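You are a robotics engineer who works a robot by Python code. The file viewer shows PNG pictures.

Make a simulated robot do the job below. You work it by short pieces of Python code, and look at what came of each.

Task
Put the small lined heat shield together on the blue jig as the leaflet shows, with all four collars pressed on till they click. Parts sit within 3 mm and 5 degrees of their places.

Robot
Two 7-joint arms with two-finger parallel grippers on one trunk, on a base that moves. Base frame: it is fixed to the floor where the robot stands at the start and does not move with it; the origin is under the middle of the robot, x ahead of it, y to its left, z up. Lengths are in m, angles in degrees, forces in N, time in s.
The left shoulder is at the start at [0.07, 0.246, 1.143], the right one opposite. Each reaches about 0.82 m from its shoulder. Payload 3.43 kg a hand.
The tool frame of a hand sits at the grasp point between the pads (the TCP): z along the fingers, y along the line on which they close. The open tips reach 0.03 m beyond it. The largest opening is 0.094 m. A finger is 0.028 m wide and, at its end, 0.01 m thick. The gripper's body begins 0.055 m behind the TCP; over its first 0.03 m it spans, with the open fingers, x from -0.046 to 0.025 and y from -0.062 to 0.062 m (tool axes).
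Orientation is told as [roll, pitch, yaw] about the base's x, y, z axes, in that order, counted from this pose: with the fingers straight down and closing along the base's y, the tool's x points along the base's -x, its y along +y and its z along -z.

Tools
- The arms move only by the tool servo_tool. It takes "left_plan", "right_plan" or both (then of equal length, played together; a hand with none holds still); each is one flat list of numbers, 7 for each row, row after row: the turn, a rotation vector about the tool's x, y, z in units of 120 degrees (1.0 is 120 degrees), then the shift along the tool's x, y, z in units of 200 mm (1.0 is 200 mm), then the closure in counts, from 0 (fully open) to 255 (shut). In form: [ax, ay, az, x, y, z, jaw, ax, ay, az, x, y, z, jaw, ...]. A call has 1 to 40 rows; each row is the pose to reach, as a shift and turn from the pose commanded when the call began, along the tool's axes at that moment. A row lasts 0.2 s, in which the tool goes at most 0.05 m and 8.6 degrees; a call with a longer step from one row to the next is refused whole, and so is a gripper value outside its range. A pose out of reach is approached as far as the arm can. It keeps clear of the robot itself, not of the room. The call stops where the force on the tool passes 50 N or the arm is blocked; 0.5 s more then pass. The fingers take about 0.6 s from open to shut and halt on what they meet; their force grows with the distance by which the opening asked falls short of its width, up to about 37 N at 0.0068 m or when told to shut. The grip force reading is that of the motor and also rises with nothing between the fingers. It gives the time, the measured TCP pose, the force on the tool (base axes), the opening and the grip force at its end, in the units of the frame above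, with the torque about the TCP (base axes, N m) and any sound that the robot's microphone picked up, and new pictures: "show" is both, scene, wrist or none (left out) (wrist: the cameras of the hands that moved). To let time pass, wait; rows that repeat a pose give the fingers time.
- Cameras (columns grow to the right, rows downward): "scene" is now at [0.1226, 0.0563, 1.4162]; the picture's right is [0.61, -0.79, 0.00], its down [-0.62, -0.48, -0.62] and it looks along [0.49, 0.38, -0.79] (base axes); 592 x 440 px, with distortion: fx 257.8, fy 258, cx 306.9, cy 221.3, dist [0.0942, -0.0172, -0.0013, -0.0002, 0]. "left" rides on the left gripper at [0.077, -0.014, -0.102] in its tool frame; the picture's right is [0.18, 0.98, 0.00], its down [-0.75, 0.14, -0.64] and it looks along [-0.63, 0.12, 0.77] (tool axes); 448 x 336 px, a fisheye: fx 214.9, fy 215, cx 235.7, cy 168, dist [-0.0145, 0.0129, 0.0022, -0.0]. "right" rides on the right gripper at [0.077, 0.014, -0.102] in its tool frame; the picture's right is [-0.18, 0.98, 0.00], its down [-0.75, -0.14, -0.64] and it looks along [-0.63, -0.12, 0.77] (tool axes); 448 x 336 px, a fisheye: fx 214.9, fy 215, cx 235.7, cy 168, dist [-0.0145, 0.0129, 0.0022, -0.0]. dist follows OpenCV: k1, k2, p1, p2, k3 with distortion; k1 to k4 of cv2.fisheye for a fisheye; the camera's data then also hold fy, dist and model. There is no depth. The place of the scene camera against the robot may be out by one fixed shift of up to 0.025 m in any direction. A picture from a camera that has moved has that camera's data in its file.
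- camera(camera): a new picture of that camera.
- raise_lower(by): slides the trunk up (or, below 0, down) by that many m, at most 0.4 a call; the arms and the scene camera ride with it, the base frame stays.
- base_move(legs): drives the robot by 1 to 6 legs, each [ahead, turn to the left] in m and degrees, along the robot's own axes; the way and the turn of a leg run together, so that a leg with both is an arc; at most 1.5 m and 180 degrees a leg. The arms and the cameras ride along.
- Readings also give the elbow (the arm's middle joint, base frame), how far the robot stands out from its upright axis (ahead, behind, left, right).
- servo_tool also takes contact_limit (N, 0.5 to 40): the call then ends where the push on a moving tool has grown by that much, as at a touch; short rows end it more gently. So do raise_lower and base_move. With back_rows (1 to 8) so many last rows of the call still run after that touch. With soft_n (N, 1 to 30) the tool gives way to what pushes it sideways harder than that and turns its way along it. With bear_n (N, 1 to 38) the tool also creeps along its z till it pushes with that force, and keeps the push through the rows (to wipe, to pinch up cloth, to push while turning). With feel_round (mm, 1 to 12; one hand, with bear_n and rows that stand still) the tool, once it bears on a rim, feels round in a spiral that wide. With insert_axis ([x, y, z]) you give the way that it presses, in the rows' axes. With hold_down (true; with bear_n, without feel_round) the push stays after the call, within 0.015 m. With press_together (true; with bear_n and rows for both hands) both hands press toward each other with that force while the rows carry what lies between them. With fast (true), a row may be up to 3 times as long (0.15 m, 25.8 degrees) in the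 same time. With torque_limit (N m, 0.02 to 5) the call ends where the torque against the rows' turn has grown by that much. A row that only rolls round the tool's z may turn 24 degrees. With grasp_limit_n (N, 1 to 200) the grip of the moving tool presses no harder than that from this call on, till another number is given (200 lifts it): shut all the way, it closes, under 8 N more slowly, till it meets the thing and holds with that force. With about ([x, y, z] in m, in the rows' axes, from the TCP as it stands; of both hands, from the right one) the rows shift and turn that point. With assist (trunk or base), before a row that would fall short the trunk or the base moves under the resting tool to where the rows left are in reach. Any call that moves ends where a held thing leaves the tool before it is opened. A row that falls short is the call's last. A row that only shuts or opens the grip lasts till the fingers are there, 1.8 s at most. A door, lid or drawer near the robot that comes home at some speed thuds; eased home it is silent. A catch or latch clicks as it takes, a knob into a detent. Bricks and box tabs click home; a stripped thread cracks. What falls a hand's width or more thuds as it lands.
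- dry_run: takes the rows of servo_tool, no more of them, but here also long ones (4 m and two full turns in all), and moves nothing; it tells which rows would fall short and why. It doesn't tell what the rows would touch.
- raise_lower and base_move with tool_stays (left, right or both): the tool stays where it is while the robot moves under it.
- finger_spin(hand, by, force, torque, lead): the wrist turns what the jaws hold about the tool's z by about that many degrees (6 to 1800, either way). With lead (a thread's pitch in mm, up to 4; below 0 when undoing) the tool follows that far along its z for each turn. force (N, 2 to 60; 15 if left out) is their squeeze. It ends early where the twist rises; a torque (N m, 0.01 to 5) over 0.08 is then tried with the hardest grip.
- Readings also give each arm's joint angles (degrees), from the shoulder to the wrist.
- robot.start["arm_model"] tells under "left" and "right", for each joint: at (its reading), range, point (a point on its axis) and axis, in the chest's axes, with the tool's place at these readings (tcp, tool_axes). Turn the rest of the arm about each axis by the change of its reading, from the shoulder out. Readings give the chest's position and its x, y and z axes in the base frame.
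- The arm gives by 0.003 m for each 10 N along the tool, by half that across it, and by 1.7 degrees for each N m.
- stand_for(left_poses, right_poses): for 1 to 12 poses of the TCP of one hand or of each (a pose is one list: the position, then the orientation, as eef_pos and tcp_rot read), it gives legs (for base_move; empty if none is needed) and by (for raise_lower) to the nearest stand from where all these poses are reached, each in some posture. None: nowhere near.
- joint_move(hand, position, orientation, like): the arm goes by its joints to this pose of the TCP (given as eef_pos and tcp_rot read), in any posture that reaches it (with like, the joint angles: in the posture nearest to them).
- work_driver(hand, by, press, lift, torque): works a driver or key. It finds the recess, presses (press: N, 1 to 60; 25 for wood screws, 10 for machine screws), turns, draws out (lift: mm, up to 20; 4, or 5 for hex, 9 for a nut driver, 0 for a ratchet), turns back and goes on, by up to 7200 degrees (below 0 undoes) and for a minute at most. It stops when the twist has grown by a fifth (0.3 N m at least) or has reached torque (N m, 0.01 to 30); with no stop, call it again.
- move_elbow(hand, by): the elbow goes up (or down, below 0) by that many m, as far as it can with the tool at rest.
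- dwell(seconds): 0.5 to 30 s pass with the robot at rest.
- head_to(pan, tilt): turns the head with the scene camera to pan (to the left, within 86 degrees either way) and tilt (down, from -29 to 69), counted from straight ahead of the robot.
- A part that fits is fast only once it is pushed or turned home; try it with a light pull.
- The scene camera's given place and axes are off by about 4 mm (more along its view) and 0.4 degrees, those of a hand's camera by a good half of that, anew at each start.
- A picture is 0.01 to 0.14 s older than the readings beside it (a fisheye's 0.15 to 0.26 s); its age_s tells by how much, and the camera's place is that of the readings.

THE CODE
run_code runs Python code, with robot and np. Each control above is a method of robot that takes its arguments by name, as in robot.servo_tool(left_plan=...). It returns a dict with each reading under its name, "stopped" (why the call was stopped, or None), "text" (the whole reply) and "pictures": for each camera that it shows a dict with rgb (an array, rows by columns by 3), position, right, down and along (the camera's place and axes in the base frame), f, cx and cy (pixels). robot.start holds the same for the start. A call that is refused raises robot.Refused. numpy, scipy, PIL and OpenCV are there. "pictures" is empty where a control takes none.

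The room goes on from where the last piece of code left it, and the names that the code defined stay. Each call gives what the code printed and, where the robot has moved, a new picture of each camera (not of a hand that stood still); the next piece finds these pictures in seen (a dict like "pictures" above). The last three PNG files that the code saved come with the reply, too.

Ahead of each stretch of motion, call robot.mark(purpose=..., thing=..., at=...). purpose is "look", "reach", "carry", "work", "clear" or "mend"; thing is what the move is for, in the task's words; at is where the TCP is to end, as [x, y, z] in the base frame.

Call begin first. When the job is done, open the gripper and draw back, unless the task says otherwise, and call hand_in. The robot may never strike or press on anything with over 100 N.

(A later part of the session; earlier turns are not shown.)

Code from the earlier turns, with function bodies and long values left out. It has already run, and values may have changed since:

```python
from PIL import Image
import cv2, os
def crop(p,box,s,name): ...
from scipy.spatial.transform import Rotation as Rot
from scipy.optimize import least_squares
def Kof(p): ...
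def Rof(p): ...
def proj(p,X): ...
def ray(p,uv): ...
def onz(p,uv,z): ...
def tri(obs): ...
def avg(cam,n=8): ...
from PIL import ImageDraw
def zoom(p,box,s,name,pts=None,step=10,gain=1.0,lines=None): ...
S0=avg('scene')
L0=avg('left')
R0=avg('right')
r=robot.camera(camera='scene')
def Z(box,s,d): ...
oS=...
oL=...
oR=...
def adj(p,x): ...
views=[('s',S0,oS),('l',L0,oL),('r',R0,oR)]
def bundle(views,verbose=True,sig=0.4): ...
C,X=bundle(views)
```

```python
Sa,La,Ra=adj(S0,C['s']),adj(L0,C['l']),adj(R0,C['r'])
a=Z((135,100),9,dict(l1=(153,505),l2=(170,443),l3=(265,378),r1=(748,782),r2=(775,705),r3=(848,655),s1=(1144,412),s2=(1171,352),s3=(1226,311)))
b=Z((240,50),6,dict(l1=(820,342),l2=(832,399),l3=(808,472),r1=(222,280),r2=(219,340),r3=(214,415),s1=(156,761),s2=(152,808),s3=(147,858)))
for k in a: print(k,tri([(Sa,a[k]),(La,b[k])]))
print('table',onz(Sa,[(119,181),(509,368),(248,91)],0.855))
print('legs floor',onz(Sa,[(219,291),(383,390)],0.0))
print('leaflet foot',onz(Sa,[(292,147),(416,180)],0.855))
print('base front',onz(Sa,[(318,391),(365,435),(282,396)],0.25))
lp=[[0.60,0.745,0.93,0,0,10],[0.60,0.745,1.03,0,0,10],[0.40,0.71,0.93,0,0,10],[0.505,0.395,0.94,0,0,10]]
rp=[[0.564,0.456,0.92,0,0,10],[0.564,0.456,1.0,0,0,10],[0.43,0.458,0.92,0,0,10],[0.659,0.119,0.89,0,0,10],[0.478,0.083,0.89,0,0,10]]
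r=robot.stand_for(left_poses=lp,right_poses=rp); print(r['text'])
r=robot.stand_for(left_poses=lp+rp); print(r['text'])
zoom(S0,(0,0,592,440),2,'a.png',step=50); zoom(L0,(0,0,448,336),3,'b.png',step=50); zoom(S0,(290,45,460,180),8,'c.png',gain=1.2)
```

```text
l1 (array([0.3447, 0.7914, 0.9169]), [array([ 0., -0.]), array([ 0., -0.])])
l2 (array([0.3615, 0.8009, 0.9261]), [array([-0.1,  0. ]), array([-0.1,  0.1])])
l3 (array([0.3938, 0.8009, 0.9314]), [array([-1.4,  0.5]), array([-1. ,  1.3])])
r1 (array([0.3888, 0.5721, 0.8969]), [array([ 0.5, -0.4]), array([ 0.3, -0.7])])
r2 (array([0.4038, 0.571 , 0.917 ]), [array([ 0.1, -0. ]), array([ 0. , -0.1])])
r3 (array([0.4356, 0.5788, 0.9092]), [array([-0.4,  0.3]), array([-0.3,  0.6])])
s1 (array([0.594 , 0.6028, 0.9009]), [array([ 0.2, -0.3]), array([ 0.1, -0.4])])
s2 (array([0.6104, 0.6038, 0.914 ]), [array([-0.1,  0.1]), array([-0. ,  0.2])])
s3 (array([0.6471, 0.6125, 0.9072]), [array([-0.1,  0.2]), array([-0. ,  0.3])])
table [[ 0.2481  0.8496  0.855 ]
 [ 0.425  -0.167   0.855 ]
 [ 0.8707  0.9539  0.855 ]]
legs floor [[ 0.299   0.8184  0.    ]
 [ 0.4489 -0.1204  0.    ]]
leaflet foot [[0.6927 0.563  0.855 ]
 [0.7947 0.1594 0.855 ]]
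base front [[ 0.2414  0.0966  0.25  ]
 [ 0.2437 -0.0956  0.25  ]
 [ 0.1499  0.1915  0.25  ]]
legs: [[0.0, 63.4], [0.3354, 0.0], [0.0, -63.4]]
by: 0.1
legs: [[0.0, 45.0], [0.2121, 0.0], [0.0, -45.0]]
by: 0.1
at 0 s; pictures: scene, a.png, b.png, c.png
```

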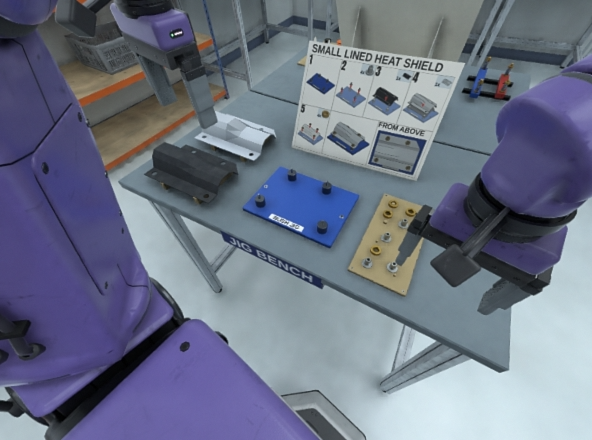

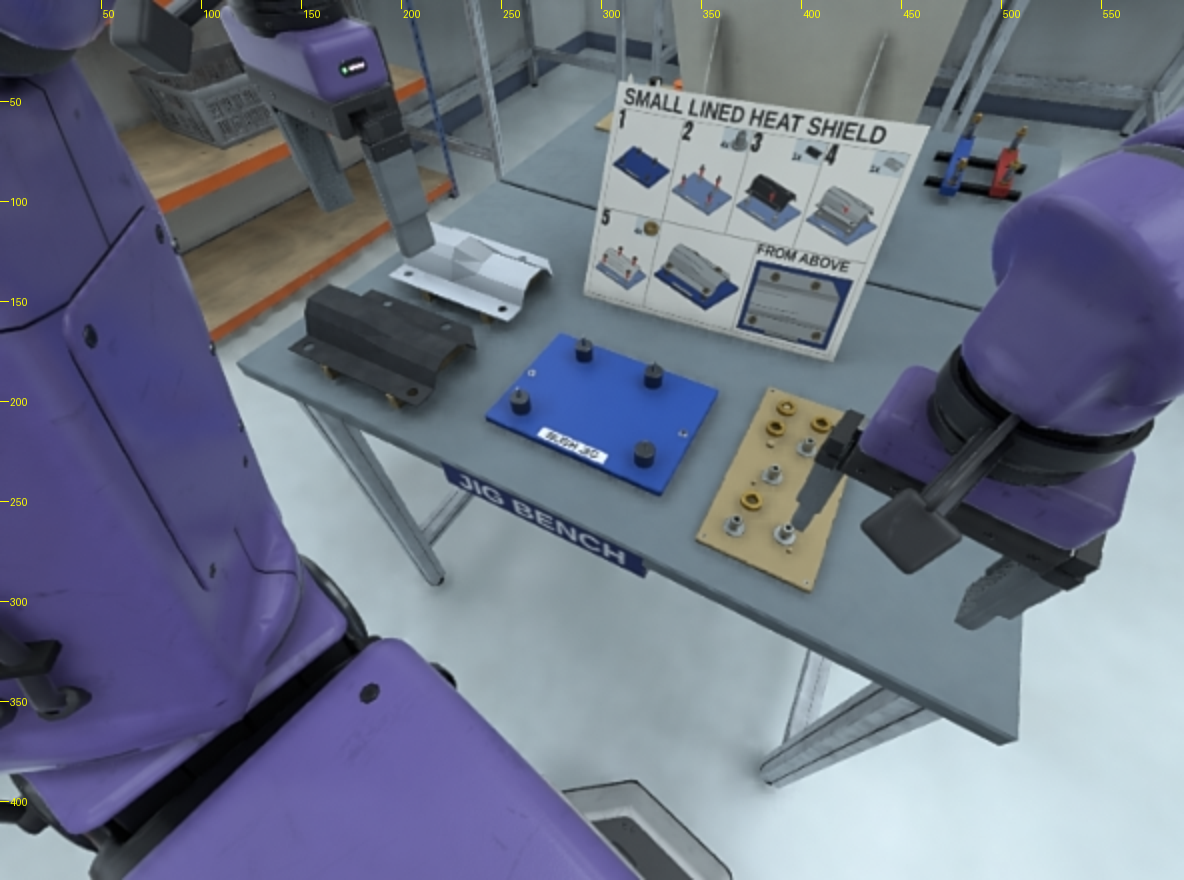

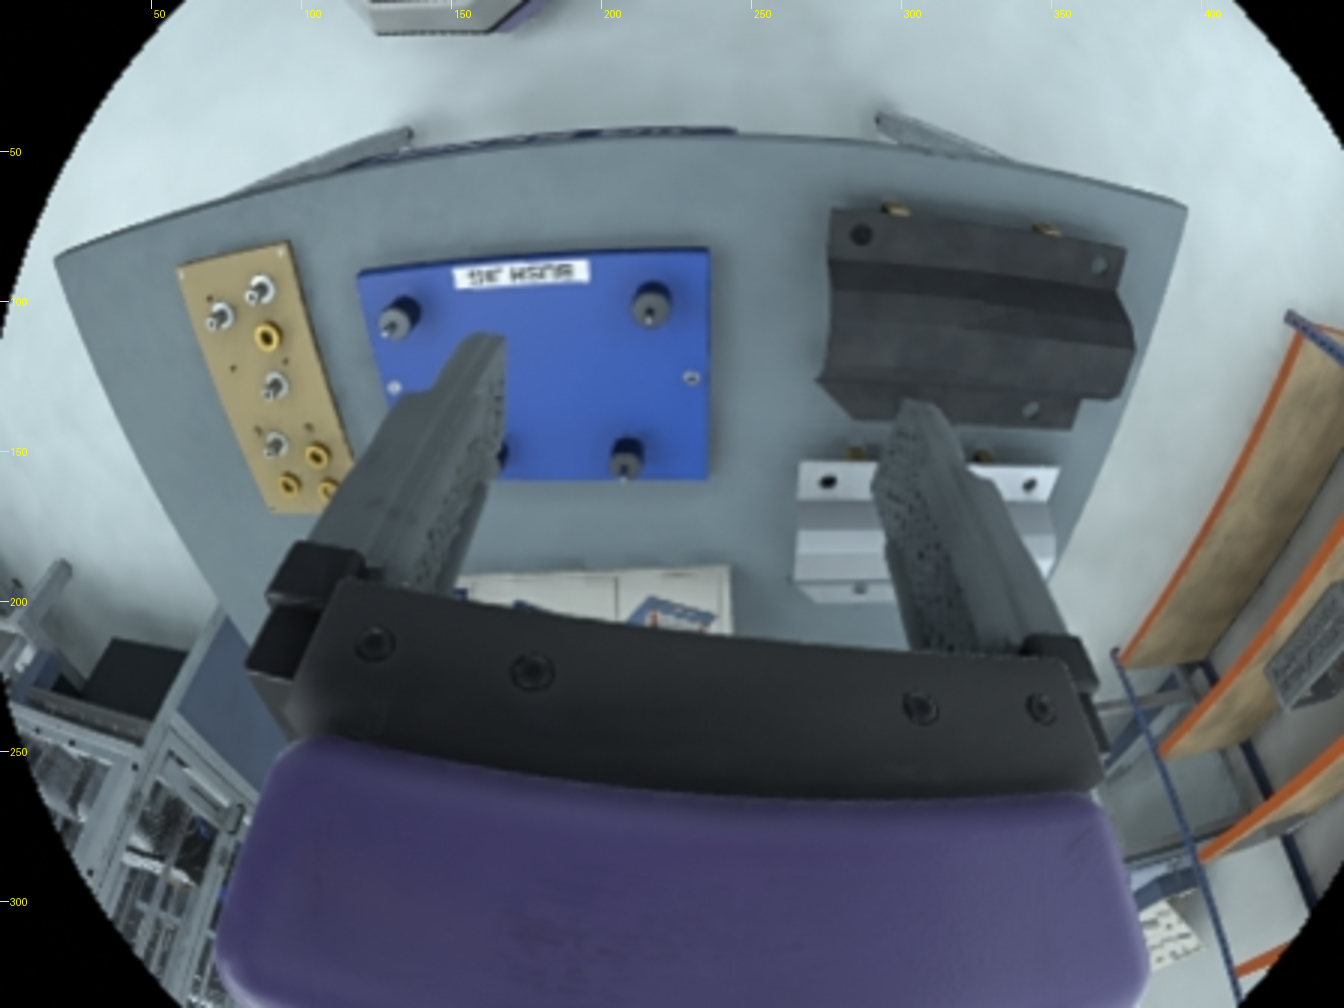

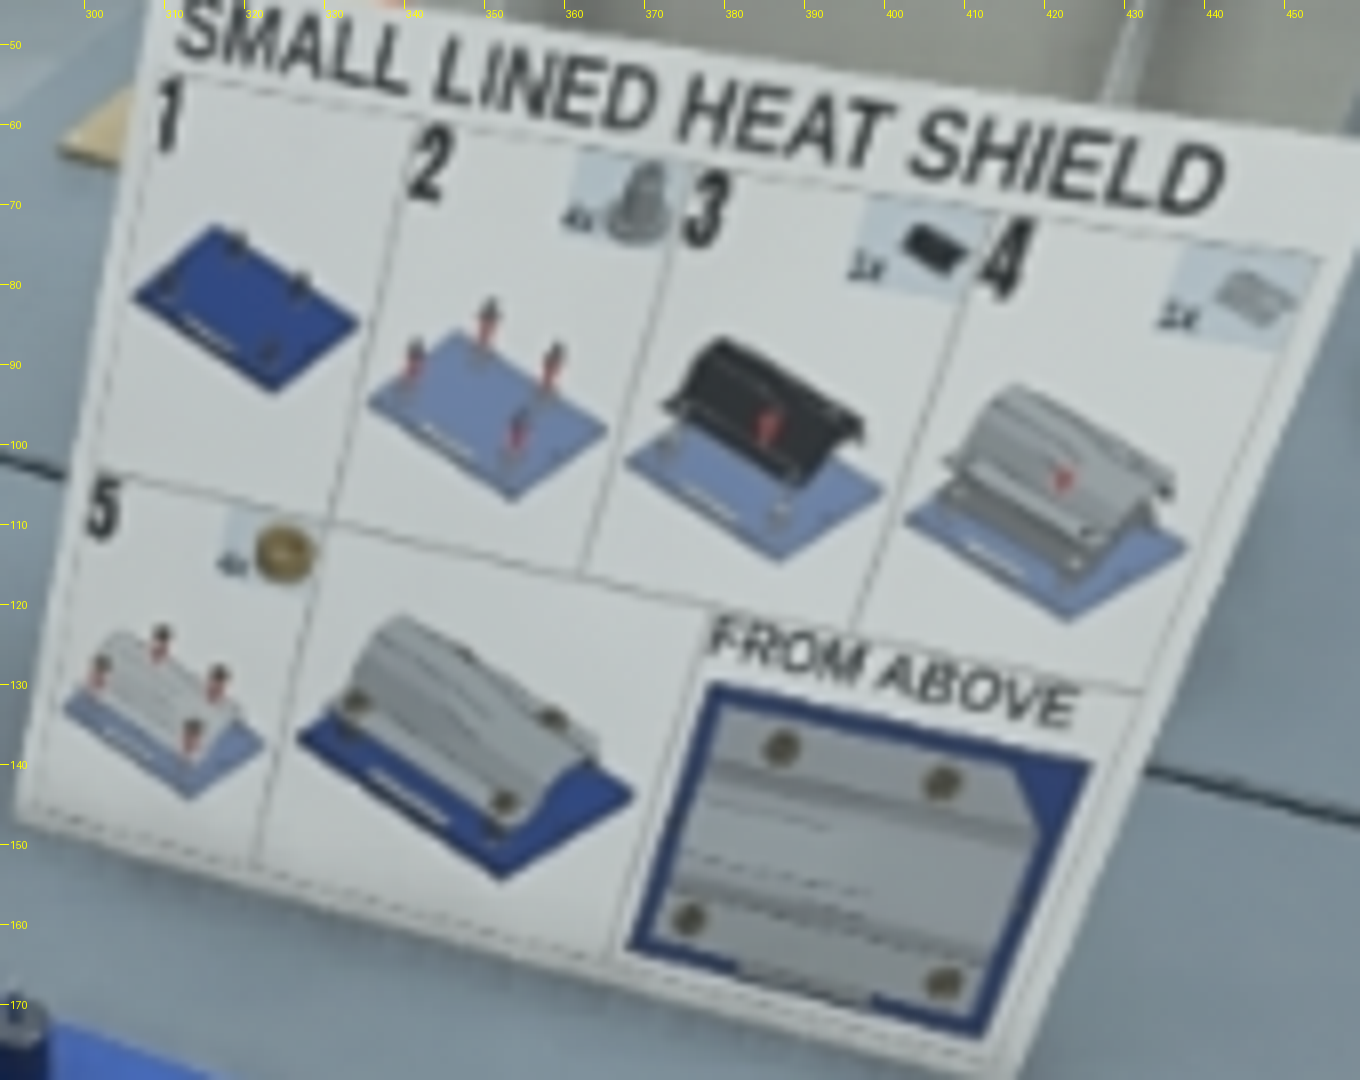

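```python
print('shelf foot',onz(Sa,[(227,97)],0.0),onz(Sa,[(107,168),(226,89)],0.12))
AM=robot.start['arm_model']
def fk(hand,q):
    m=AM[hand]; R=np.eye(3); t=np.zeros(3); pts=[]
    for i in range(7):
        p=np.array(m['point'][i]); pts.append(R@p+t)
        Ri=Rot.from_rotvec(np.array(m['axis'][i])*np.radians(q[i]-m['at'][i])).as_matrix()
        t=t+R@(p-Ri@p); R=R@Ri
    return R@np.array(m['tcp'])+t, R@np.array(m['tool_axes']).T, np.array(pts)
RD=np.diag([-1.,1,-1])
def Rtool(rpy): return Rot.from_euler('xyz',rpy,degrees=True).as_matrix()@RD
def ik(hand,pos,rpy,stand,q0,zc=1.143):
    Rb=Rot.from_euler('z',stand[2],degrees=True).as_matrix()
    p=Rb.T@(np.array(pos)-[stand[0],stand[1],zc]); R=Rb.T@Rtool(rpy)
    lo,hi=np.array(AM[hand]['range']).T
    def f(q):
        a,b,_=fk(hand,q); return np.r_[(a-p)*1000,Rot.from_matrix(b@R.T).as_rotvec()*200,(q-q0)*0.01]
    s=least_squares(f,np.clip(q0,lo+.1,hi-.1),bounds=(lo,hi)); return s.x.round(0),round(np.linalg.norm(s.fun[:6]),1)
st=(0.09,0.31,10)
for h,ps in (('left',[[0.60,0.745,0.92,-80],[0.60,0.745,1.03,-80],[0.40,0.71,0.92,-80],[0.505,0.395,0.94,-80]]),('right',[[0.564,0.456,0.92,10],[0.564,0.456,1.0,10],[0.43,0.458,0.92,10],[0.659,0.119,0.89,10],[0.478,0.083,0.89,10],[0.463,0.272,0.92,10]])):
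    for p in ps: print(h,p,ik(h,p[:3],[0,0,p[3]],st,np.array(AM[h]['at'])))
# leaflet top
lv=np.array([0.7947-0.6927,0.1594-0.563,0]); 
for z in (1.05,1.1,1.12,1.15): print(z,onz(Sa,[(309,41),(464,63)],z))
print('transition',onz(Sa,list(Z((135,100),9,dict(a=(820,365),b=(925,408))).values()),0.879))
```

```text
shelf foot [1.7966 2.4217 0.    ] [[0.4302 2.0905 0.12  ]
 [1.7532 2.3431 0.12  ]]
left [0.6, 0.745, 0.92, -80] (array([128.,  -1., -17.,  80.,  34., -59., -95.]), np.float64(0.0))
left [0.6, 0.745, 1.03, -80] (array([139.,  -3., -19.,  78.,  37., -75., -89.]), np.float64(0.0))
left [0.4, 0.71, 0.92, -80] (array([159.,  12., -14., 130.,  -4., -31., -89.]), np.float64(0.0))
left [0.505, 0.395, 0.94, -80] (array([154., -23.,  26., 106.,  23., -47., -52.]), np.float64(0.0))
right [0.564, 0.456, 0.92, 10] (array([ 100.,    4.,   72.,   78.,   77.,   91., -136.]), np.float64(0.0))
right [0.564, 0.456, 1.0, 10] (array([ 108.,    4.,   76.,   77.,   81.,   98., -141.]), np.float64(0.0))
right [0.43, 0.458, 0.92, 10] (array([ 102.,    4.,   75.,  101.,   73.,   89., -112.]), np.float64(0.0))
right [0.659, 0.119, 0.89, 10] (array([ 105.,   54.,   61.,   96.,   72.,   86., -166.]), np.float64(0.0))
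right [0.478, 0.083, 0.89, 10] (array([ 104.,   86.,   63.,  138.,   51.,   96., -157.]), np.float64(0.0))
right [0.463, 0.272, 0.92, 10] (array([ 107.,   42.,   68.,  129.,   68.,   88., -122.]), np.float64(0.0))
1.05 [[0.9875 0.717  1.05  ]
 [1.1159 0.2258 1.05  ]]
1.1 [[0.8661 0.6243 1.1   ]
 [0.9763 0.2026 1.1   ]]
1.12 [[0.8175 0.5873 1.12  ]
 [0.9205 0.1933 1.12  ]]
1.15 [[0.7446 0.5317 1.15  ]
 [0.8368 0.1793 1.15  ]]
transition [[0.5582 0.7379 0.879 ]
 [0.5645 0.6892 0.879 ]]
at 0 s; pictures: none, as the robot has not moved
```

```python
robot.mark(purpose="look",thing="way to the stand before the blue jig",at=[0.337,0.479,1.19])
r=robot.head_to(pan=86,tilt=45); print(r['text'])
```

```text
time_s: 1.6
left_eef_pos: [0.337, 0.4792, 1.19]
left_tcp_rot: [0.0, 0.0, 0.0]
left_wrist_force: [-0.2, 0.5, -0.3]
left_wrist_torque: [0.03, -0.01, 0.02]
left_opening: 0.0939
left_gripper_force: 0.1
left_joint angles: [169.6, -11.5, -52.4, 105.2, 43.4, -93.1, -27.2]
left_elbow: [0.1396, 0.2118, 1.4212]
right_eef_pos: [0.3579, 0.0194, 1.1103]
right_tcp_rot: [0.1, 0.2, 0.0]
right_wrist_force: [0.5, 0.1, -0.6]
right_wrist_torque: [0.02, -0.03, -0.03]
right_opening: 0.0941
right_gripper_force: 0.0
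right_joint angles: [122.4, 19.3, 86.8, 106.6, 87.1, 107.8, -128.3]
right_elbow: [0.3092, -0.3149, 1.2931]
trunk travel left (down, up): [-0.723, 0.117]
robot x, y, heading: [0.0018, -0.0005, 0.0]
stands out: [0.418, 0.272, 0.542, 0.368]
chest position: [0.0003, 0.0004, 1.143]
chest axes: [[1.0, 0.0, -0.0001], [0.0, 1.0, -0.0001], [0.0001, 0.0001, 1.0]]
head pan, tilt: [85.9, 45.0]
at 2 s; pictures: scene
```

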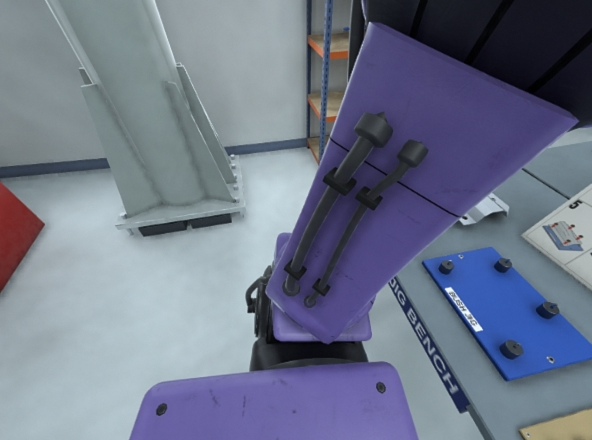

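```python
col=onz(seen['scene'],[(118,232),(245,212),(45,225)],0.0); print(col)
assert col[:2,1].min()>1.1
robot.mark(purpose="reach",thing="stand before the blue jig",at=[0.429,0.361,1.11])
r=robot.base_move(legs=[[0,74],[0.29,0],[0,-64]]); print(r['text'])
r=robot.head_to(pan=0,tilt=55); print(r['text'])
```

```text
[[-1.208   1.5115  0.    ]
 [-0.3309  1.6654  0.    ]
 [-1.7253  1.6191  0.    ]]
time_s: 9.7
left_eef_pos: [0.2925, 0.8218, 1.1917]
left_tcp_rot: [0.0, -0.1, 12.9]
left_wrist_force: [-1.0, 0.4, 0.8]
left_wrist_torque: [-0.01, -0.02, -0.01]
left_opening: 0.0939
left_gripper_force: 0.0
left_joint angles: [169.7, -11.5, -52.3, 105.2, 43.3, -93.1, -27.2]
left_elbow: [0.1612, 0.5165, 1.421]
right_eef_pos: [0.4158, 0.378, 1.1113]
right_tcp_rot: [0.0, 0.1, 13.0]
right_wrist_force: [-0.6, 0.7, -0.7]
right_wrist_torque: [0.0, 0.03, 0.05]
right_opening: 0.0941
right_gripper_force: 0.0
right_joint angles: [122.4, 19.2, 86.7, 106.5, 87.1, 107.7, -128.4]
right_elbow: [0.4423, 0.0426, 1.2945]
trunk travel left (down, up): [-0.723, 0.117]
robot x, y, heading: [0.0708, 0.2792, 12.8]
stands out: [0.419, 0.272, 0.542, 0.368]
chest position: [0.0717, 0.2786, 1.1432]
chest axes: [[0.9745, 0.2242, 0.0], [-0.2242, 0.9745, -0.0005], [-0.0001, 0.0005, 1.0]]
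head pan, tilt: [85.9, 45.0]
time_s: 11.7
left_eef_pos: [0.2925, 0.8215, 1.1919]
left_tcp_rot: [0.0, -0.1, 13.0]
left_wrist_force: [0.1, -0.1, 0.7]
left_wrist_torque: [0.02, 0.05, -0.01]
left_opening: 0.0939
left_gripper_force: 0.1
left_joint angles: [169.7, -11.5, -52.3, 105.2, 43.3, -93.1, -27.2]
left_elbow: [0.1612, 0.5165, 1.421]
right_eef_pos: [0.416, 0.3778, 1.1114]
right_tcp_rot: [0.0, 0.1, 13.0]
right_wrist_force: [-0.5, 0.2, 0.1]
right_wrist_torque: [0.0, 0.03, 0.02]
right_opening: 0.0941
right_gripper_force: 0.1
right_joint angles: [122.4, 19.2, 86.7, 106.5, 87.1, 107.7, -128.4]
right_elbow: [0.4423, 0.0426, 1.2945]
trunk travel left (down, up): [-0.723, 0.117]
robot x, y, heading: [0.0708, 0.2792, 12.8]
stands out: [0.419, 0.272, 0.542, 0.368]
chest position: [0.072, 0.2783, 1.1432]
chest axes: [[0.9744, 0.2248, -0.0001], [-0.2248, 0.9744, -0.0001], [0.0001, 0.0001, 1.0]]
head pan, tilt: [0.1, 55.0]
at 12 s; pictures: scene, right, left
```

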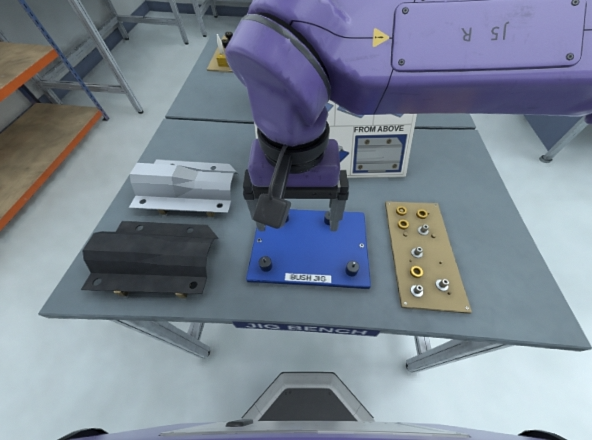

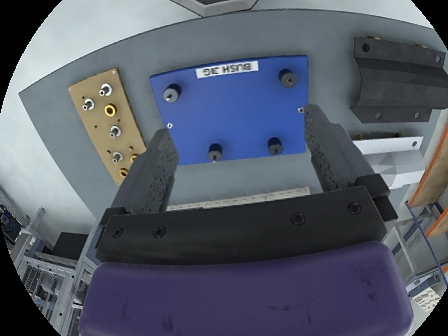

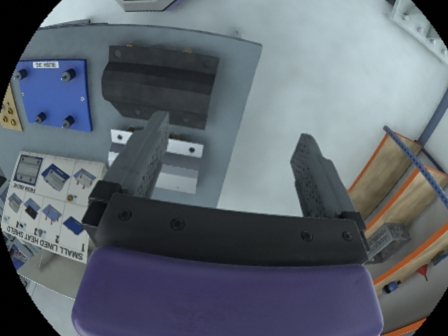

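```python
S1=avg('scene',4); L1=avg('left'); R1=avg('right',12)
AX=np.array(list(X.values()))
zoom(R1,(140,45,320,175),7,'a.png',proj(adj(R1,C['r']),AX))
zoom(R1,(60,60,150,190),8,'b.png',proj(adj(R1,C['r']),AX))
zoom(R1,(340,30,448,195),7,'c.png',proj(adj(R1,C['r']),AX),gain=1.3)
```

```text
at 12 s; pictures: a.png, b.png, c.png
```

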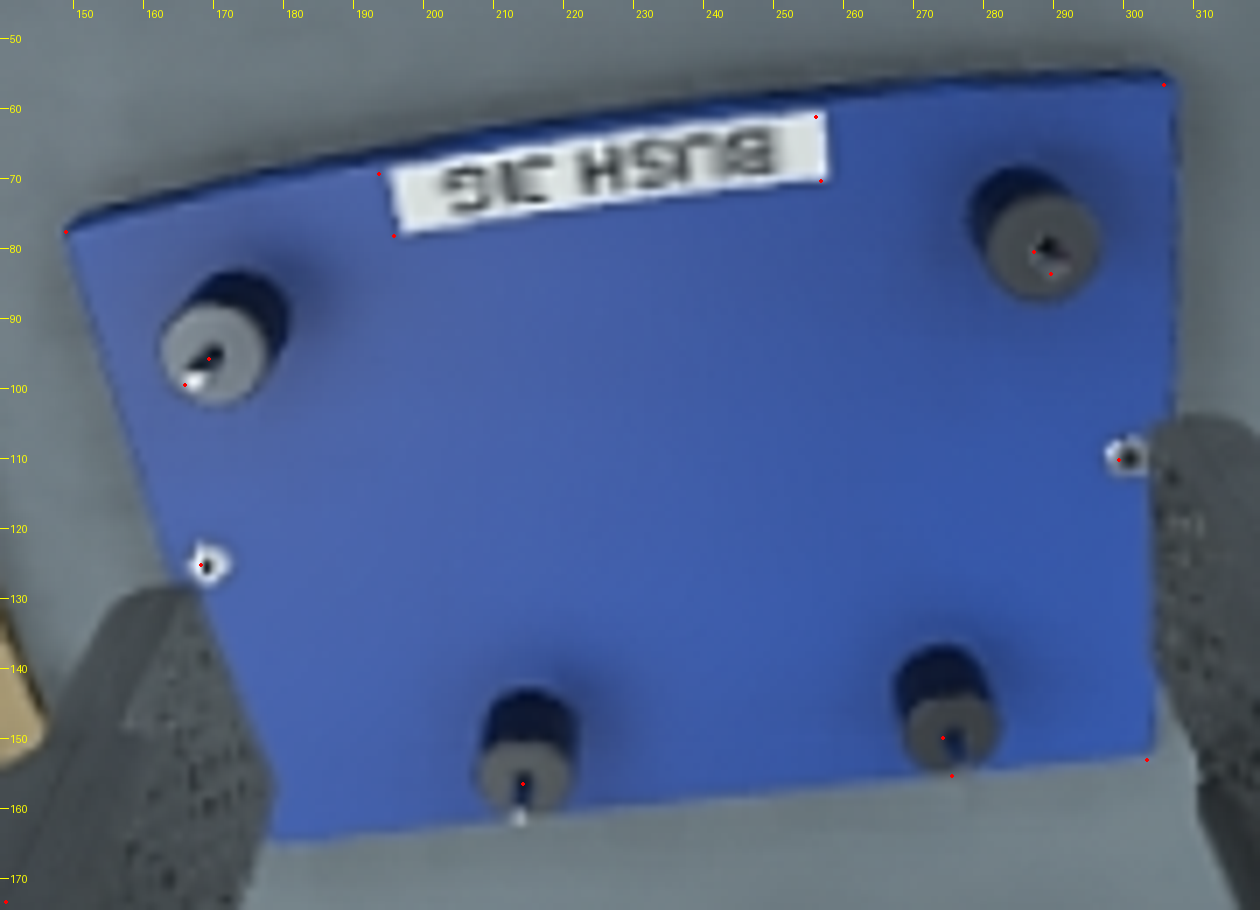

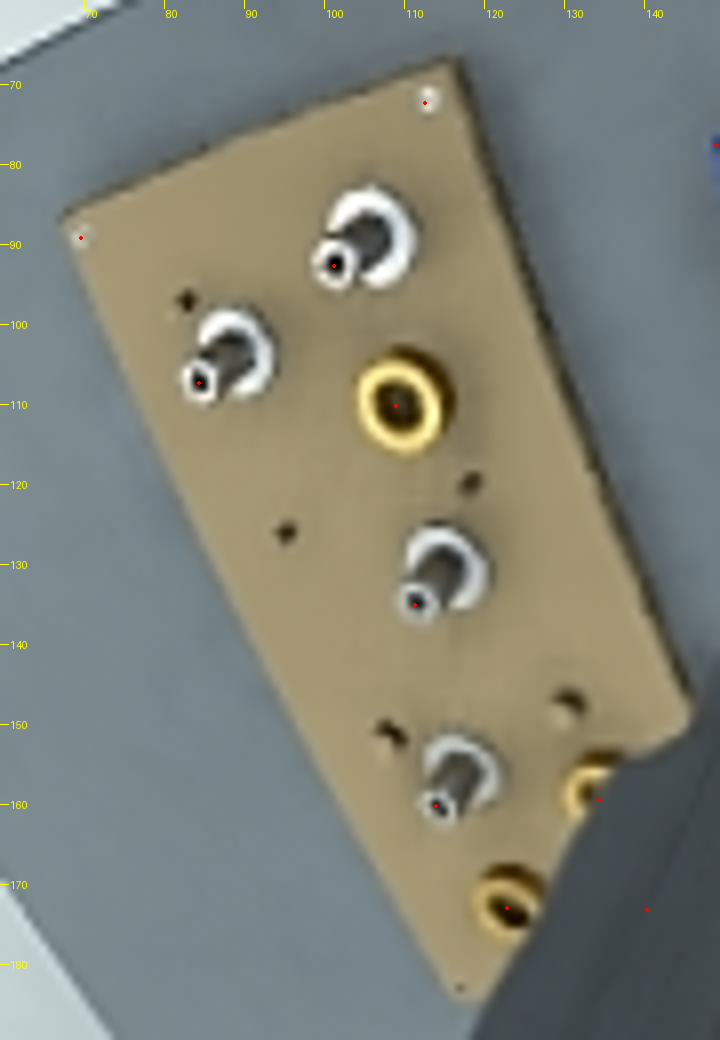

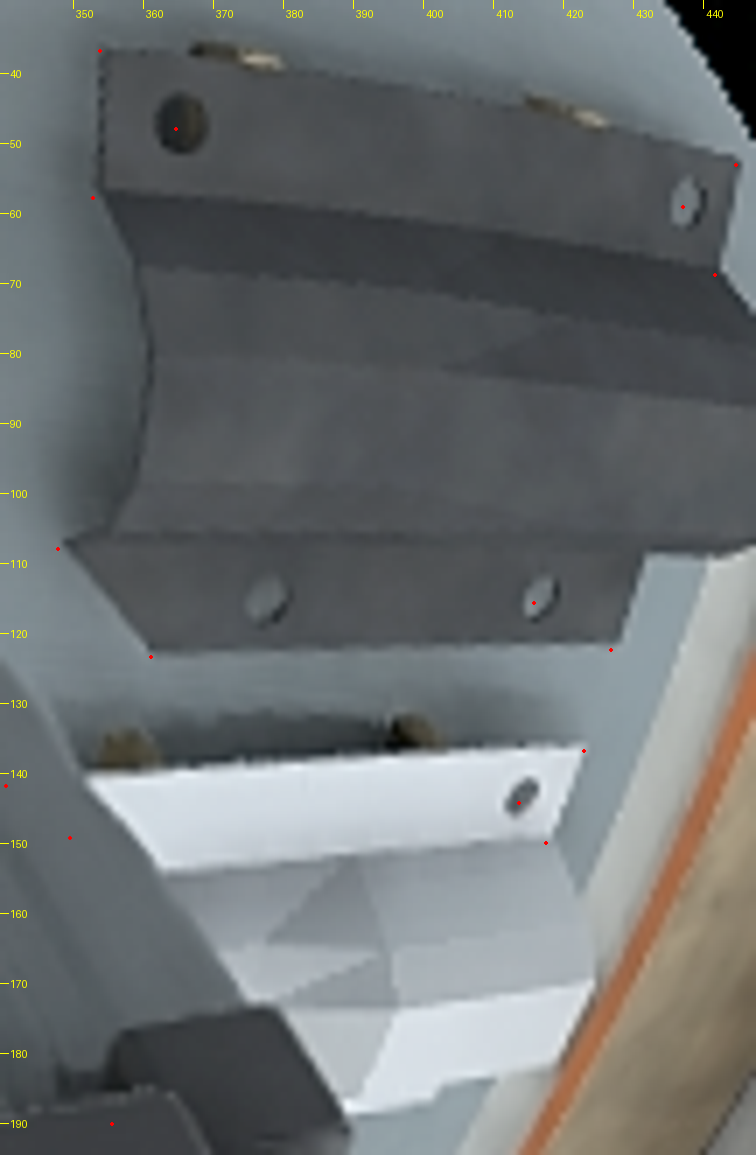

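```python
zoom(S1,(240,200,380,295),9,'a.png',proj(adj(S1,C['s']),AX))
zoom(S1,(380,195,480,320),9,'b.png',proj(adj(S1,C['s']),AX))
zoom(S1,(75,150,245,305),7,'c.png',proj(adj(S1,C['s']),AX),gain=1.3)
```

```text
at 12 s; pictures: a.png, b.png, c.png
```

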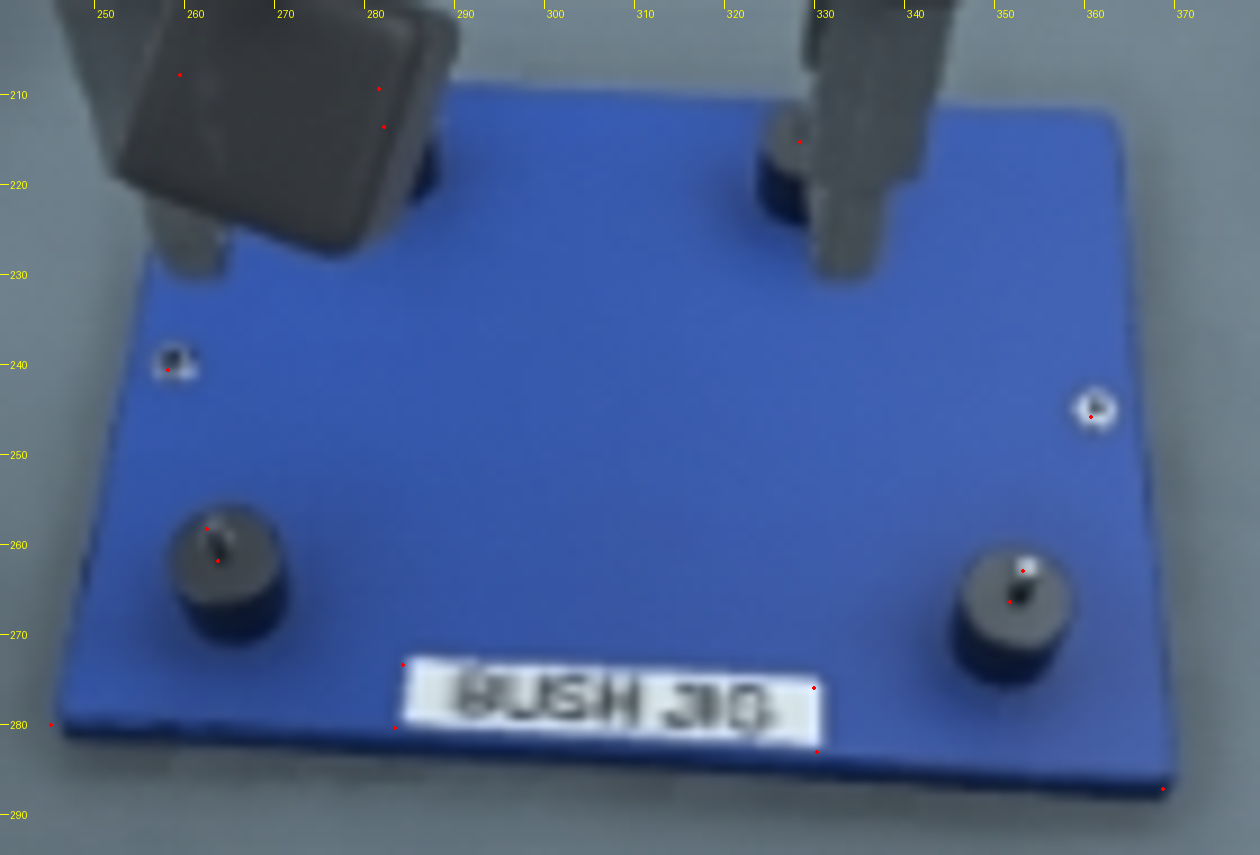

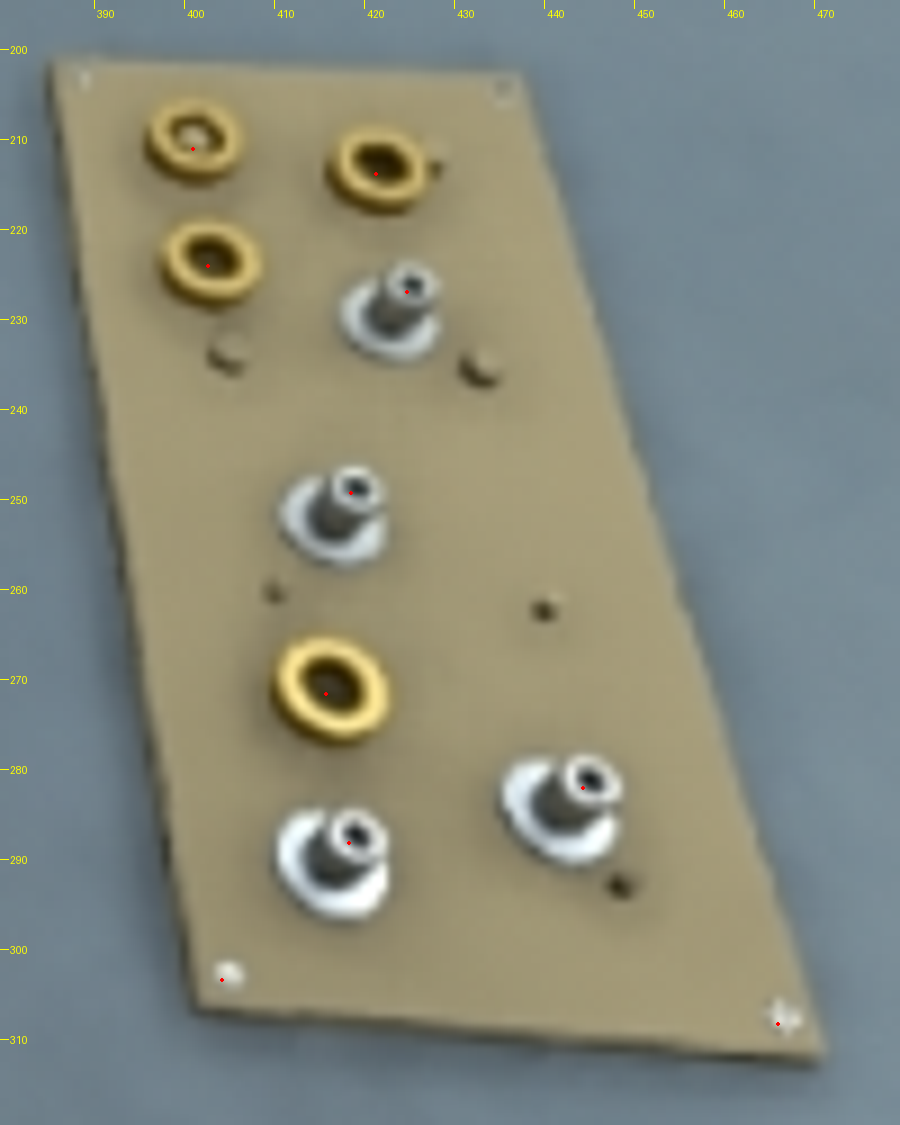

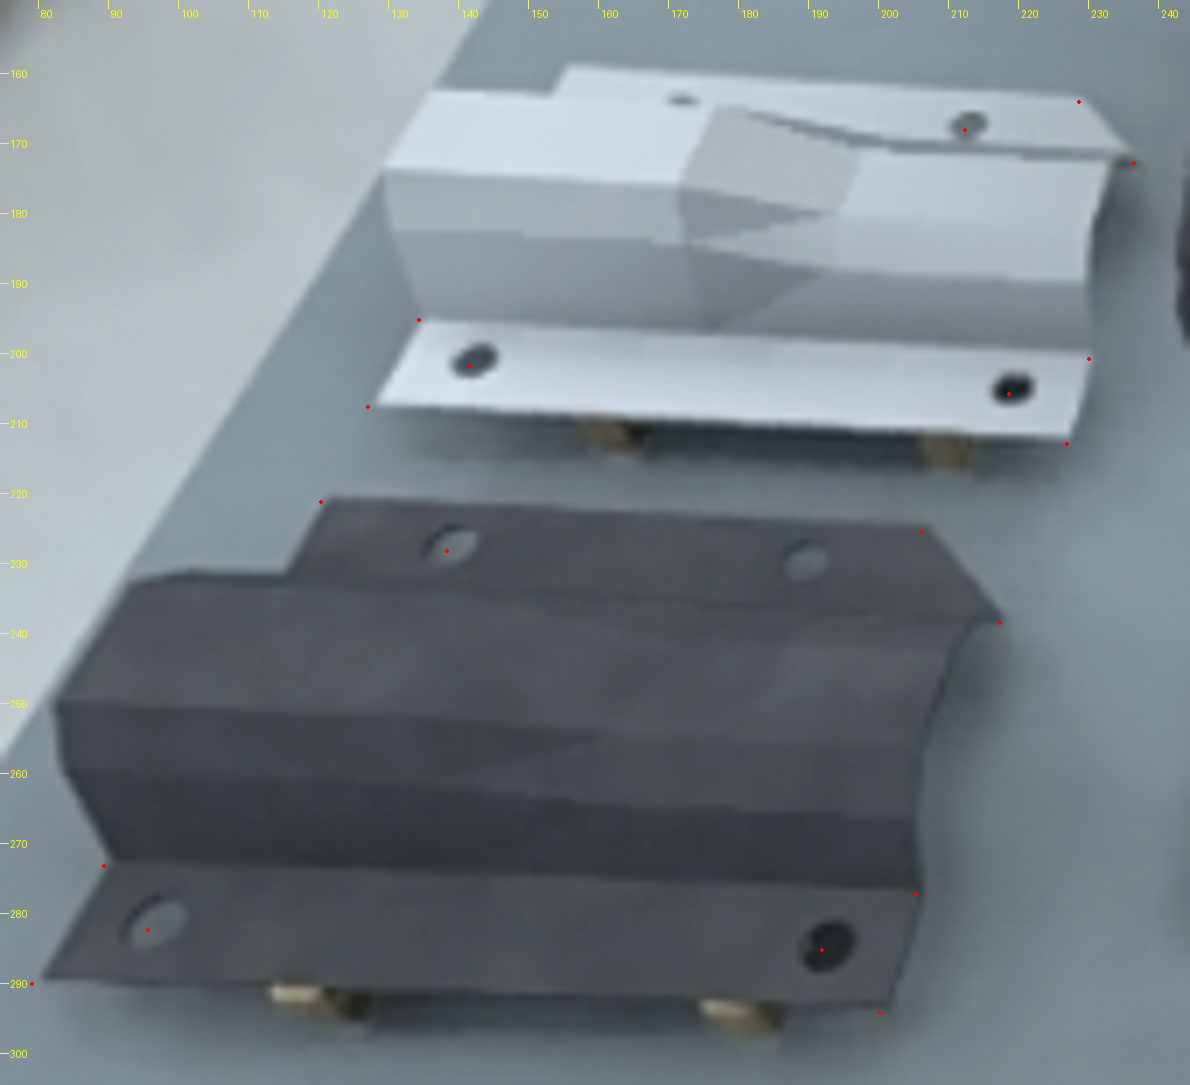

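```python
zoom(L1,(95,35,230,200),7,'a.png',proj(adj(L1,C['l']),AX),gain=1.3)
zoom(L1,(0,50,110,140),9,'b.png',proj(adj(L1,C['l']),AX))
```

```text
at 12 s; pictures: a.png, b.png
```

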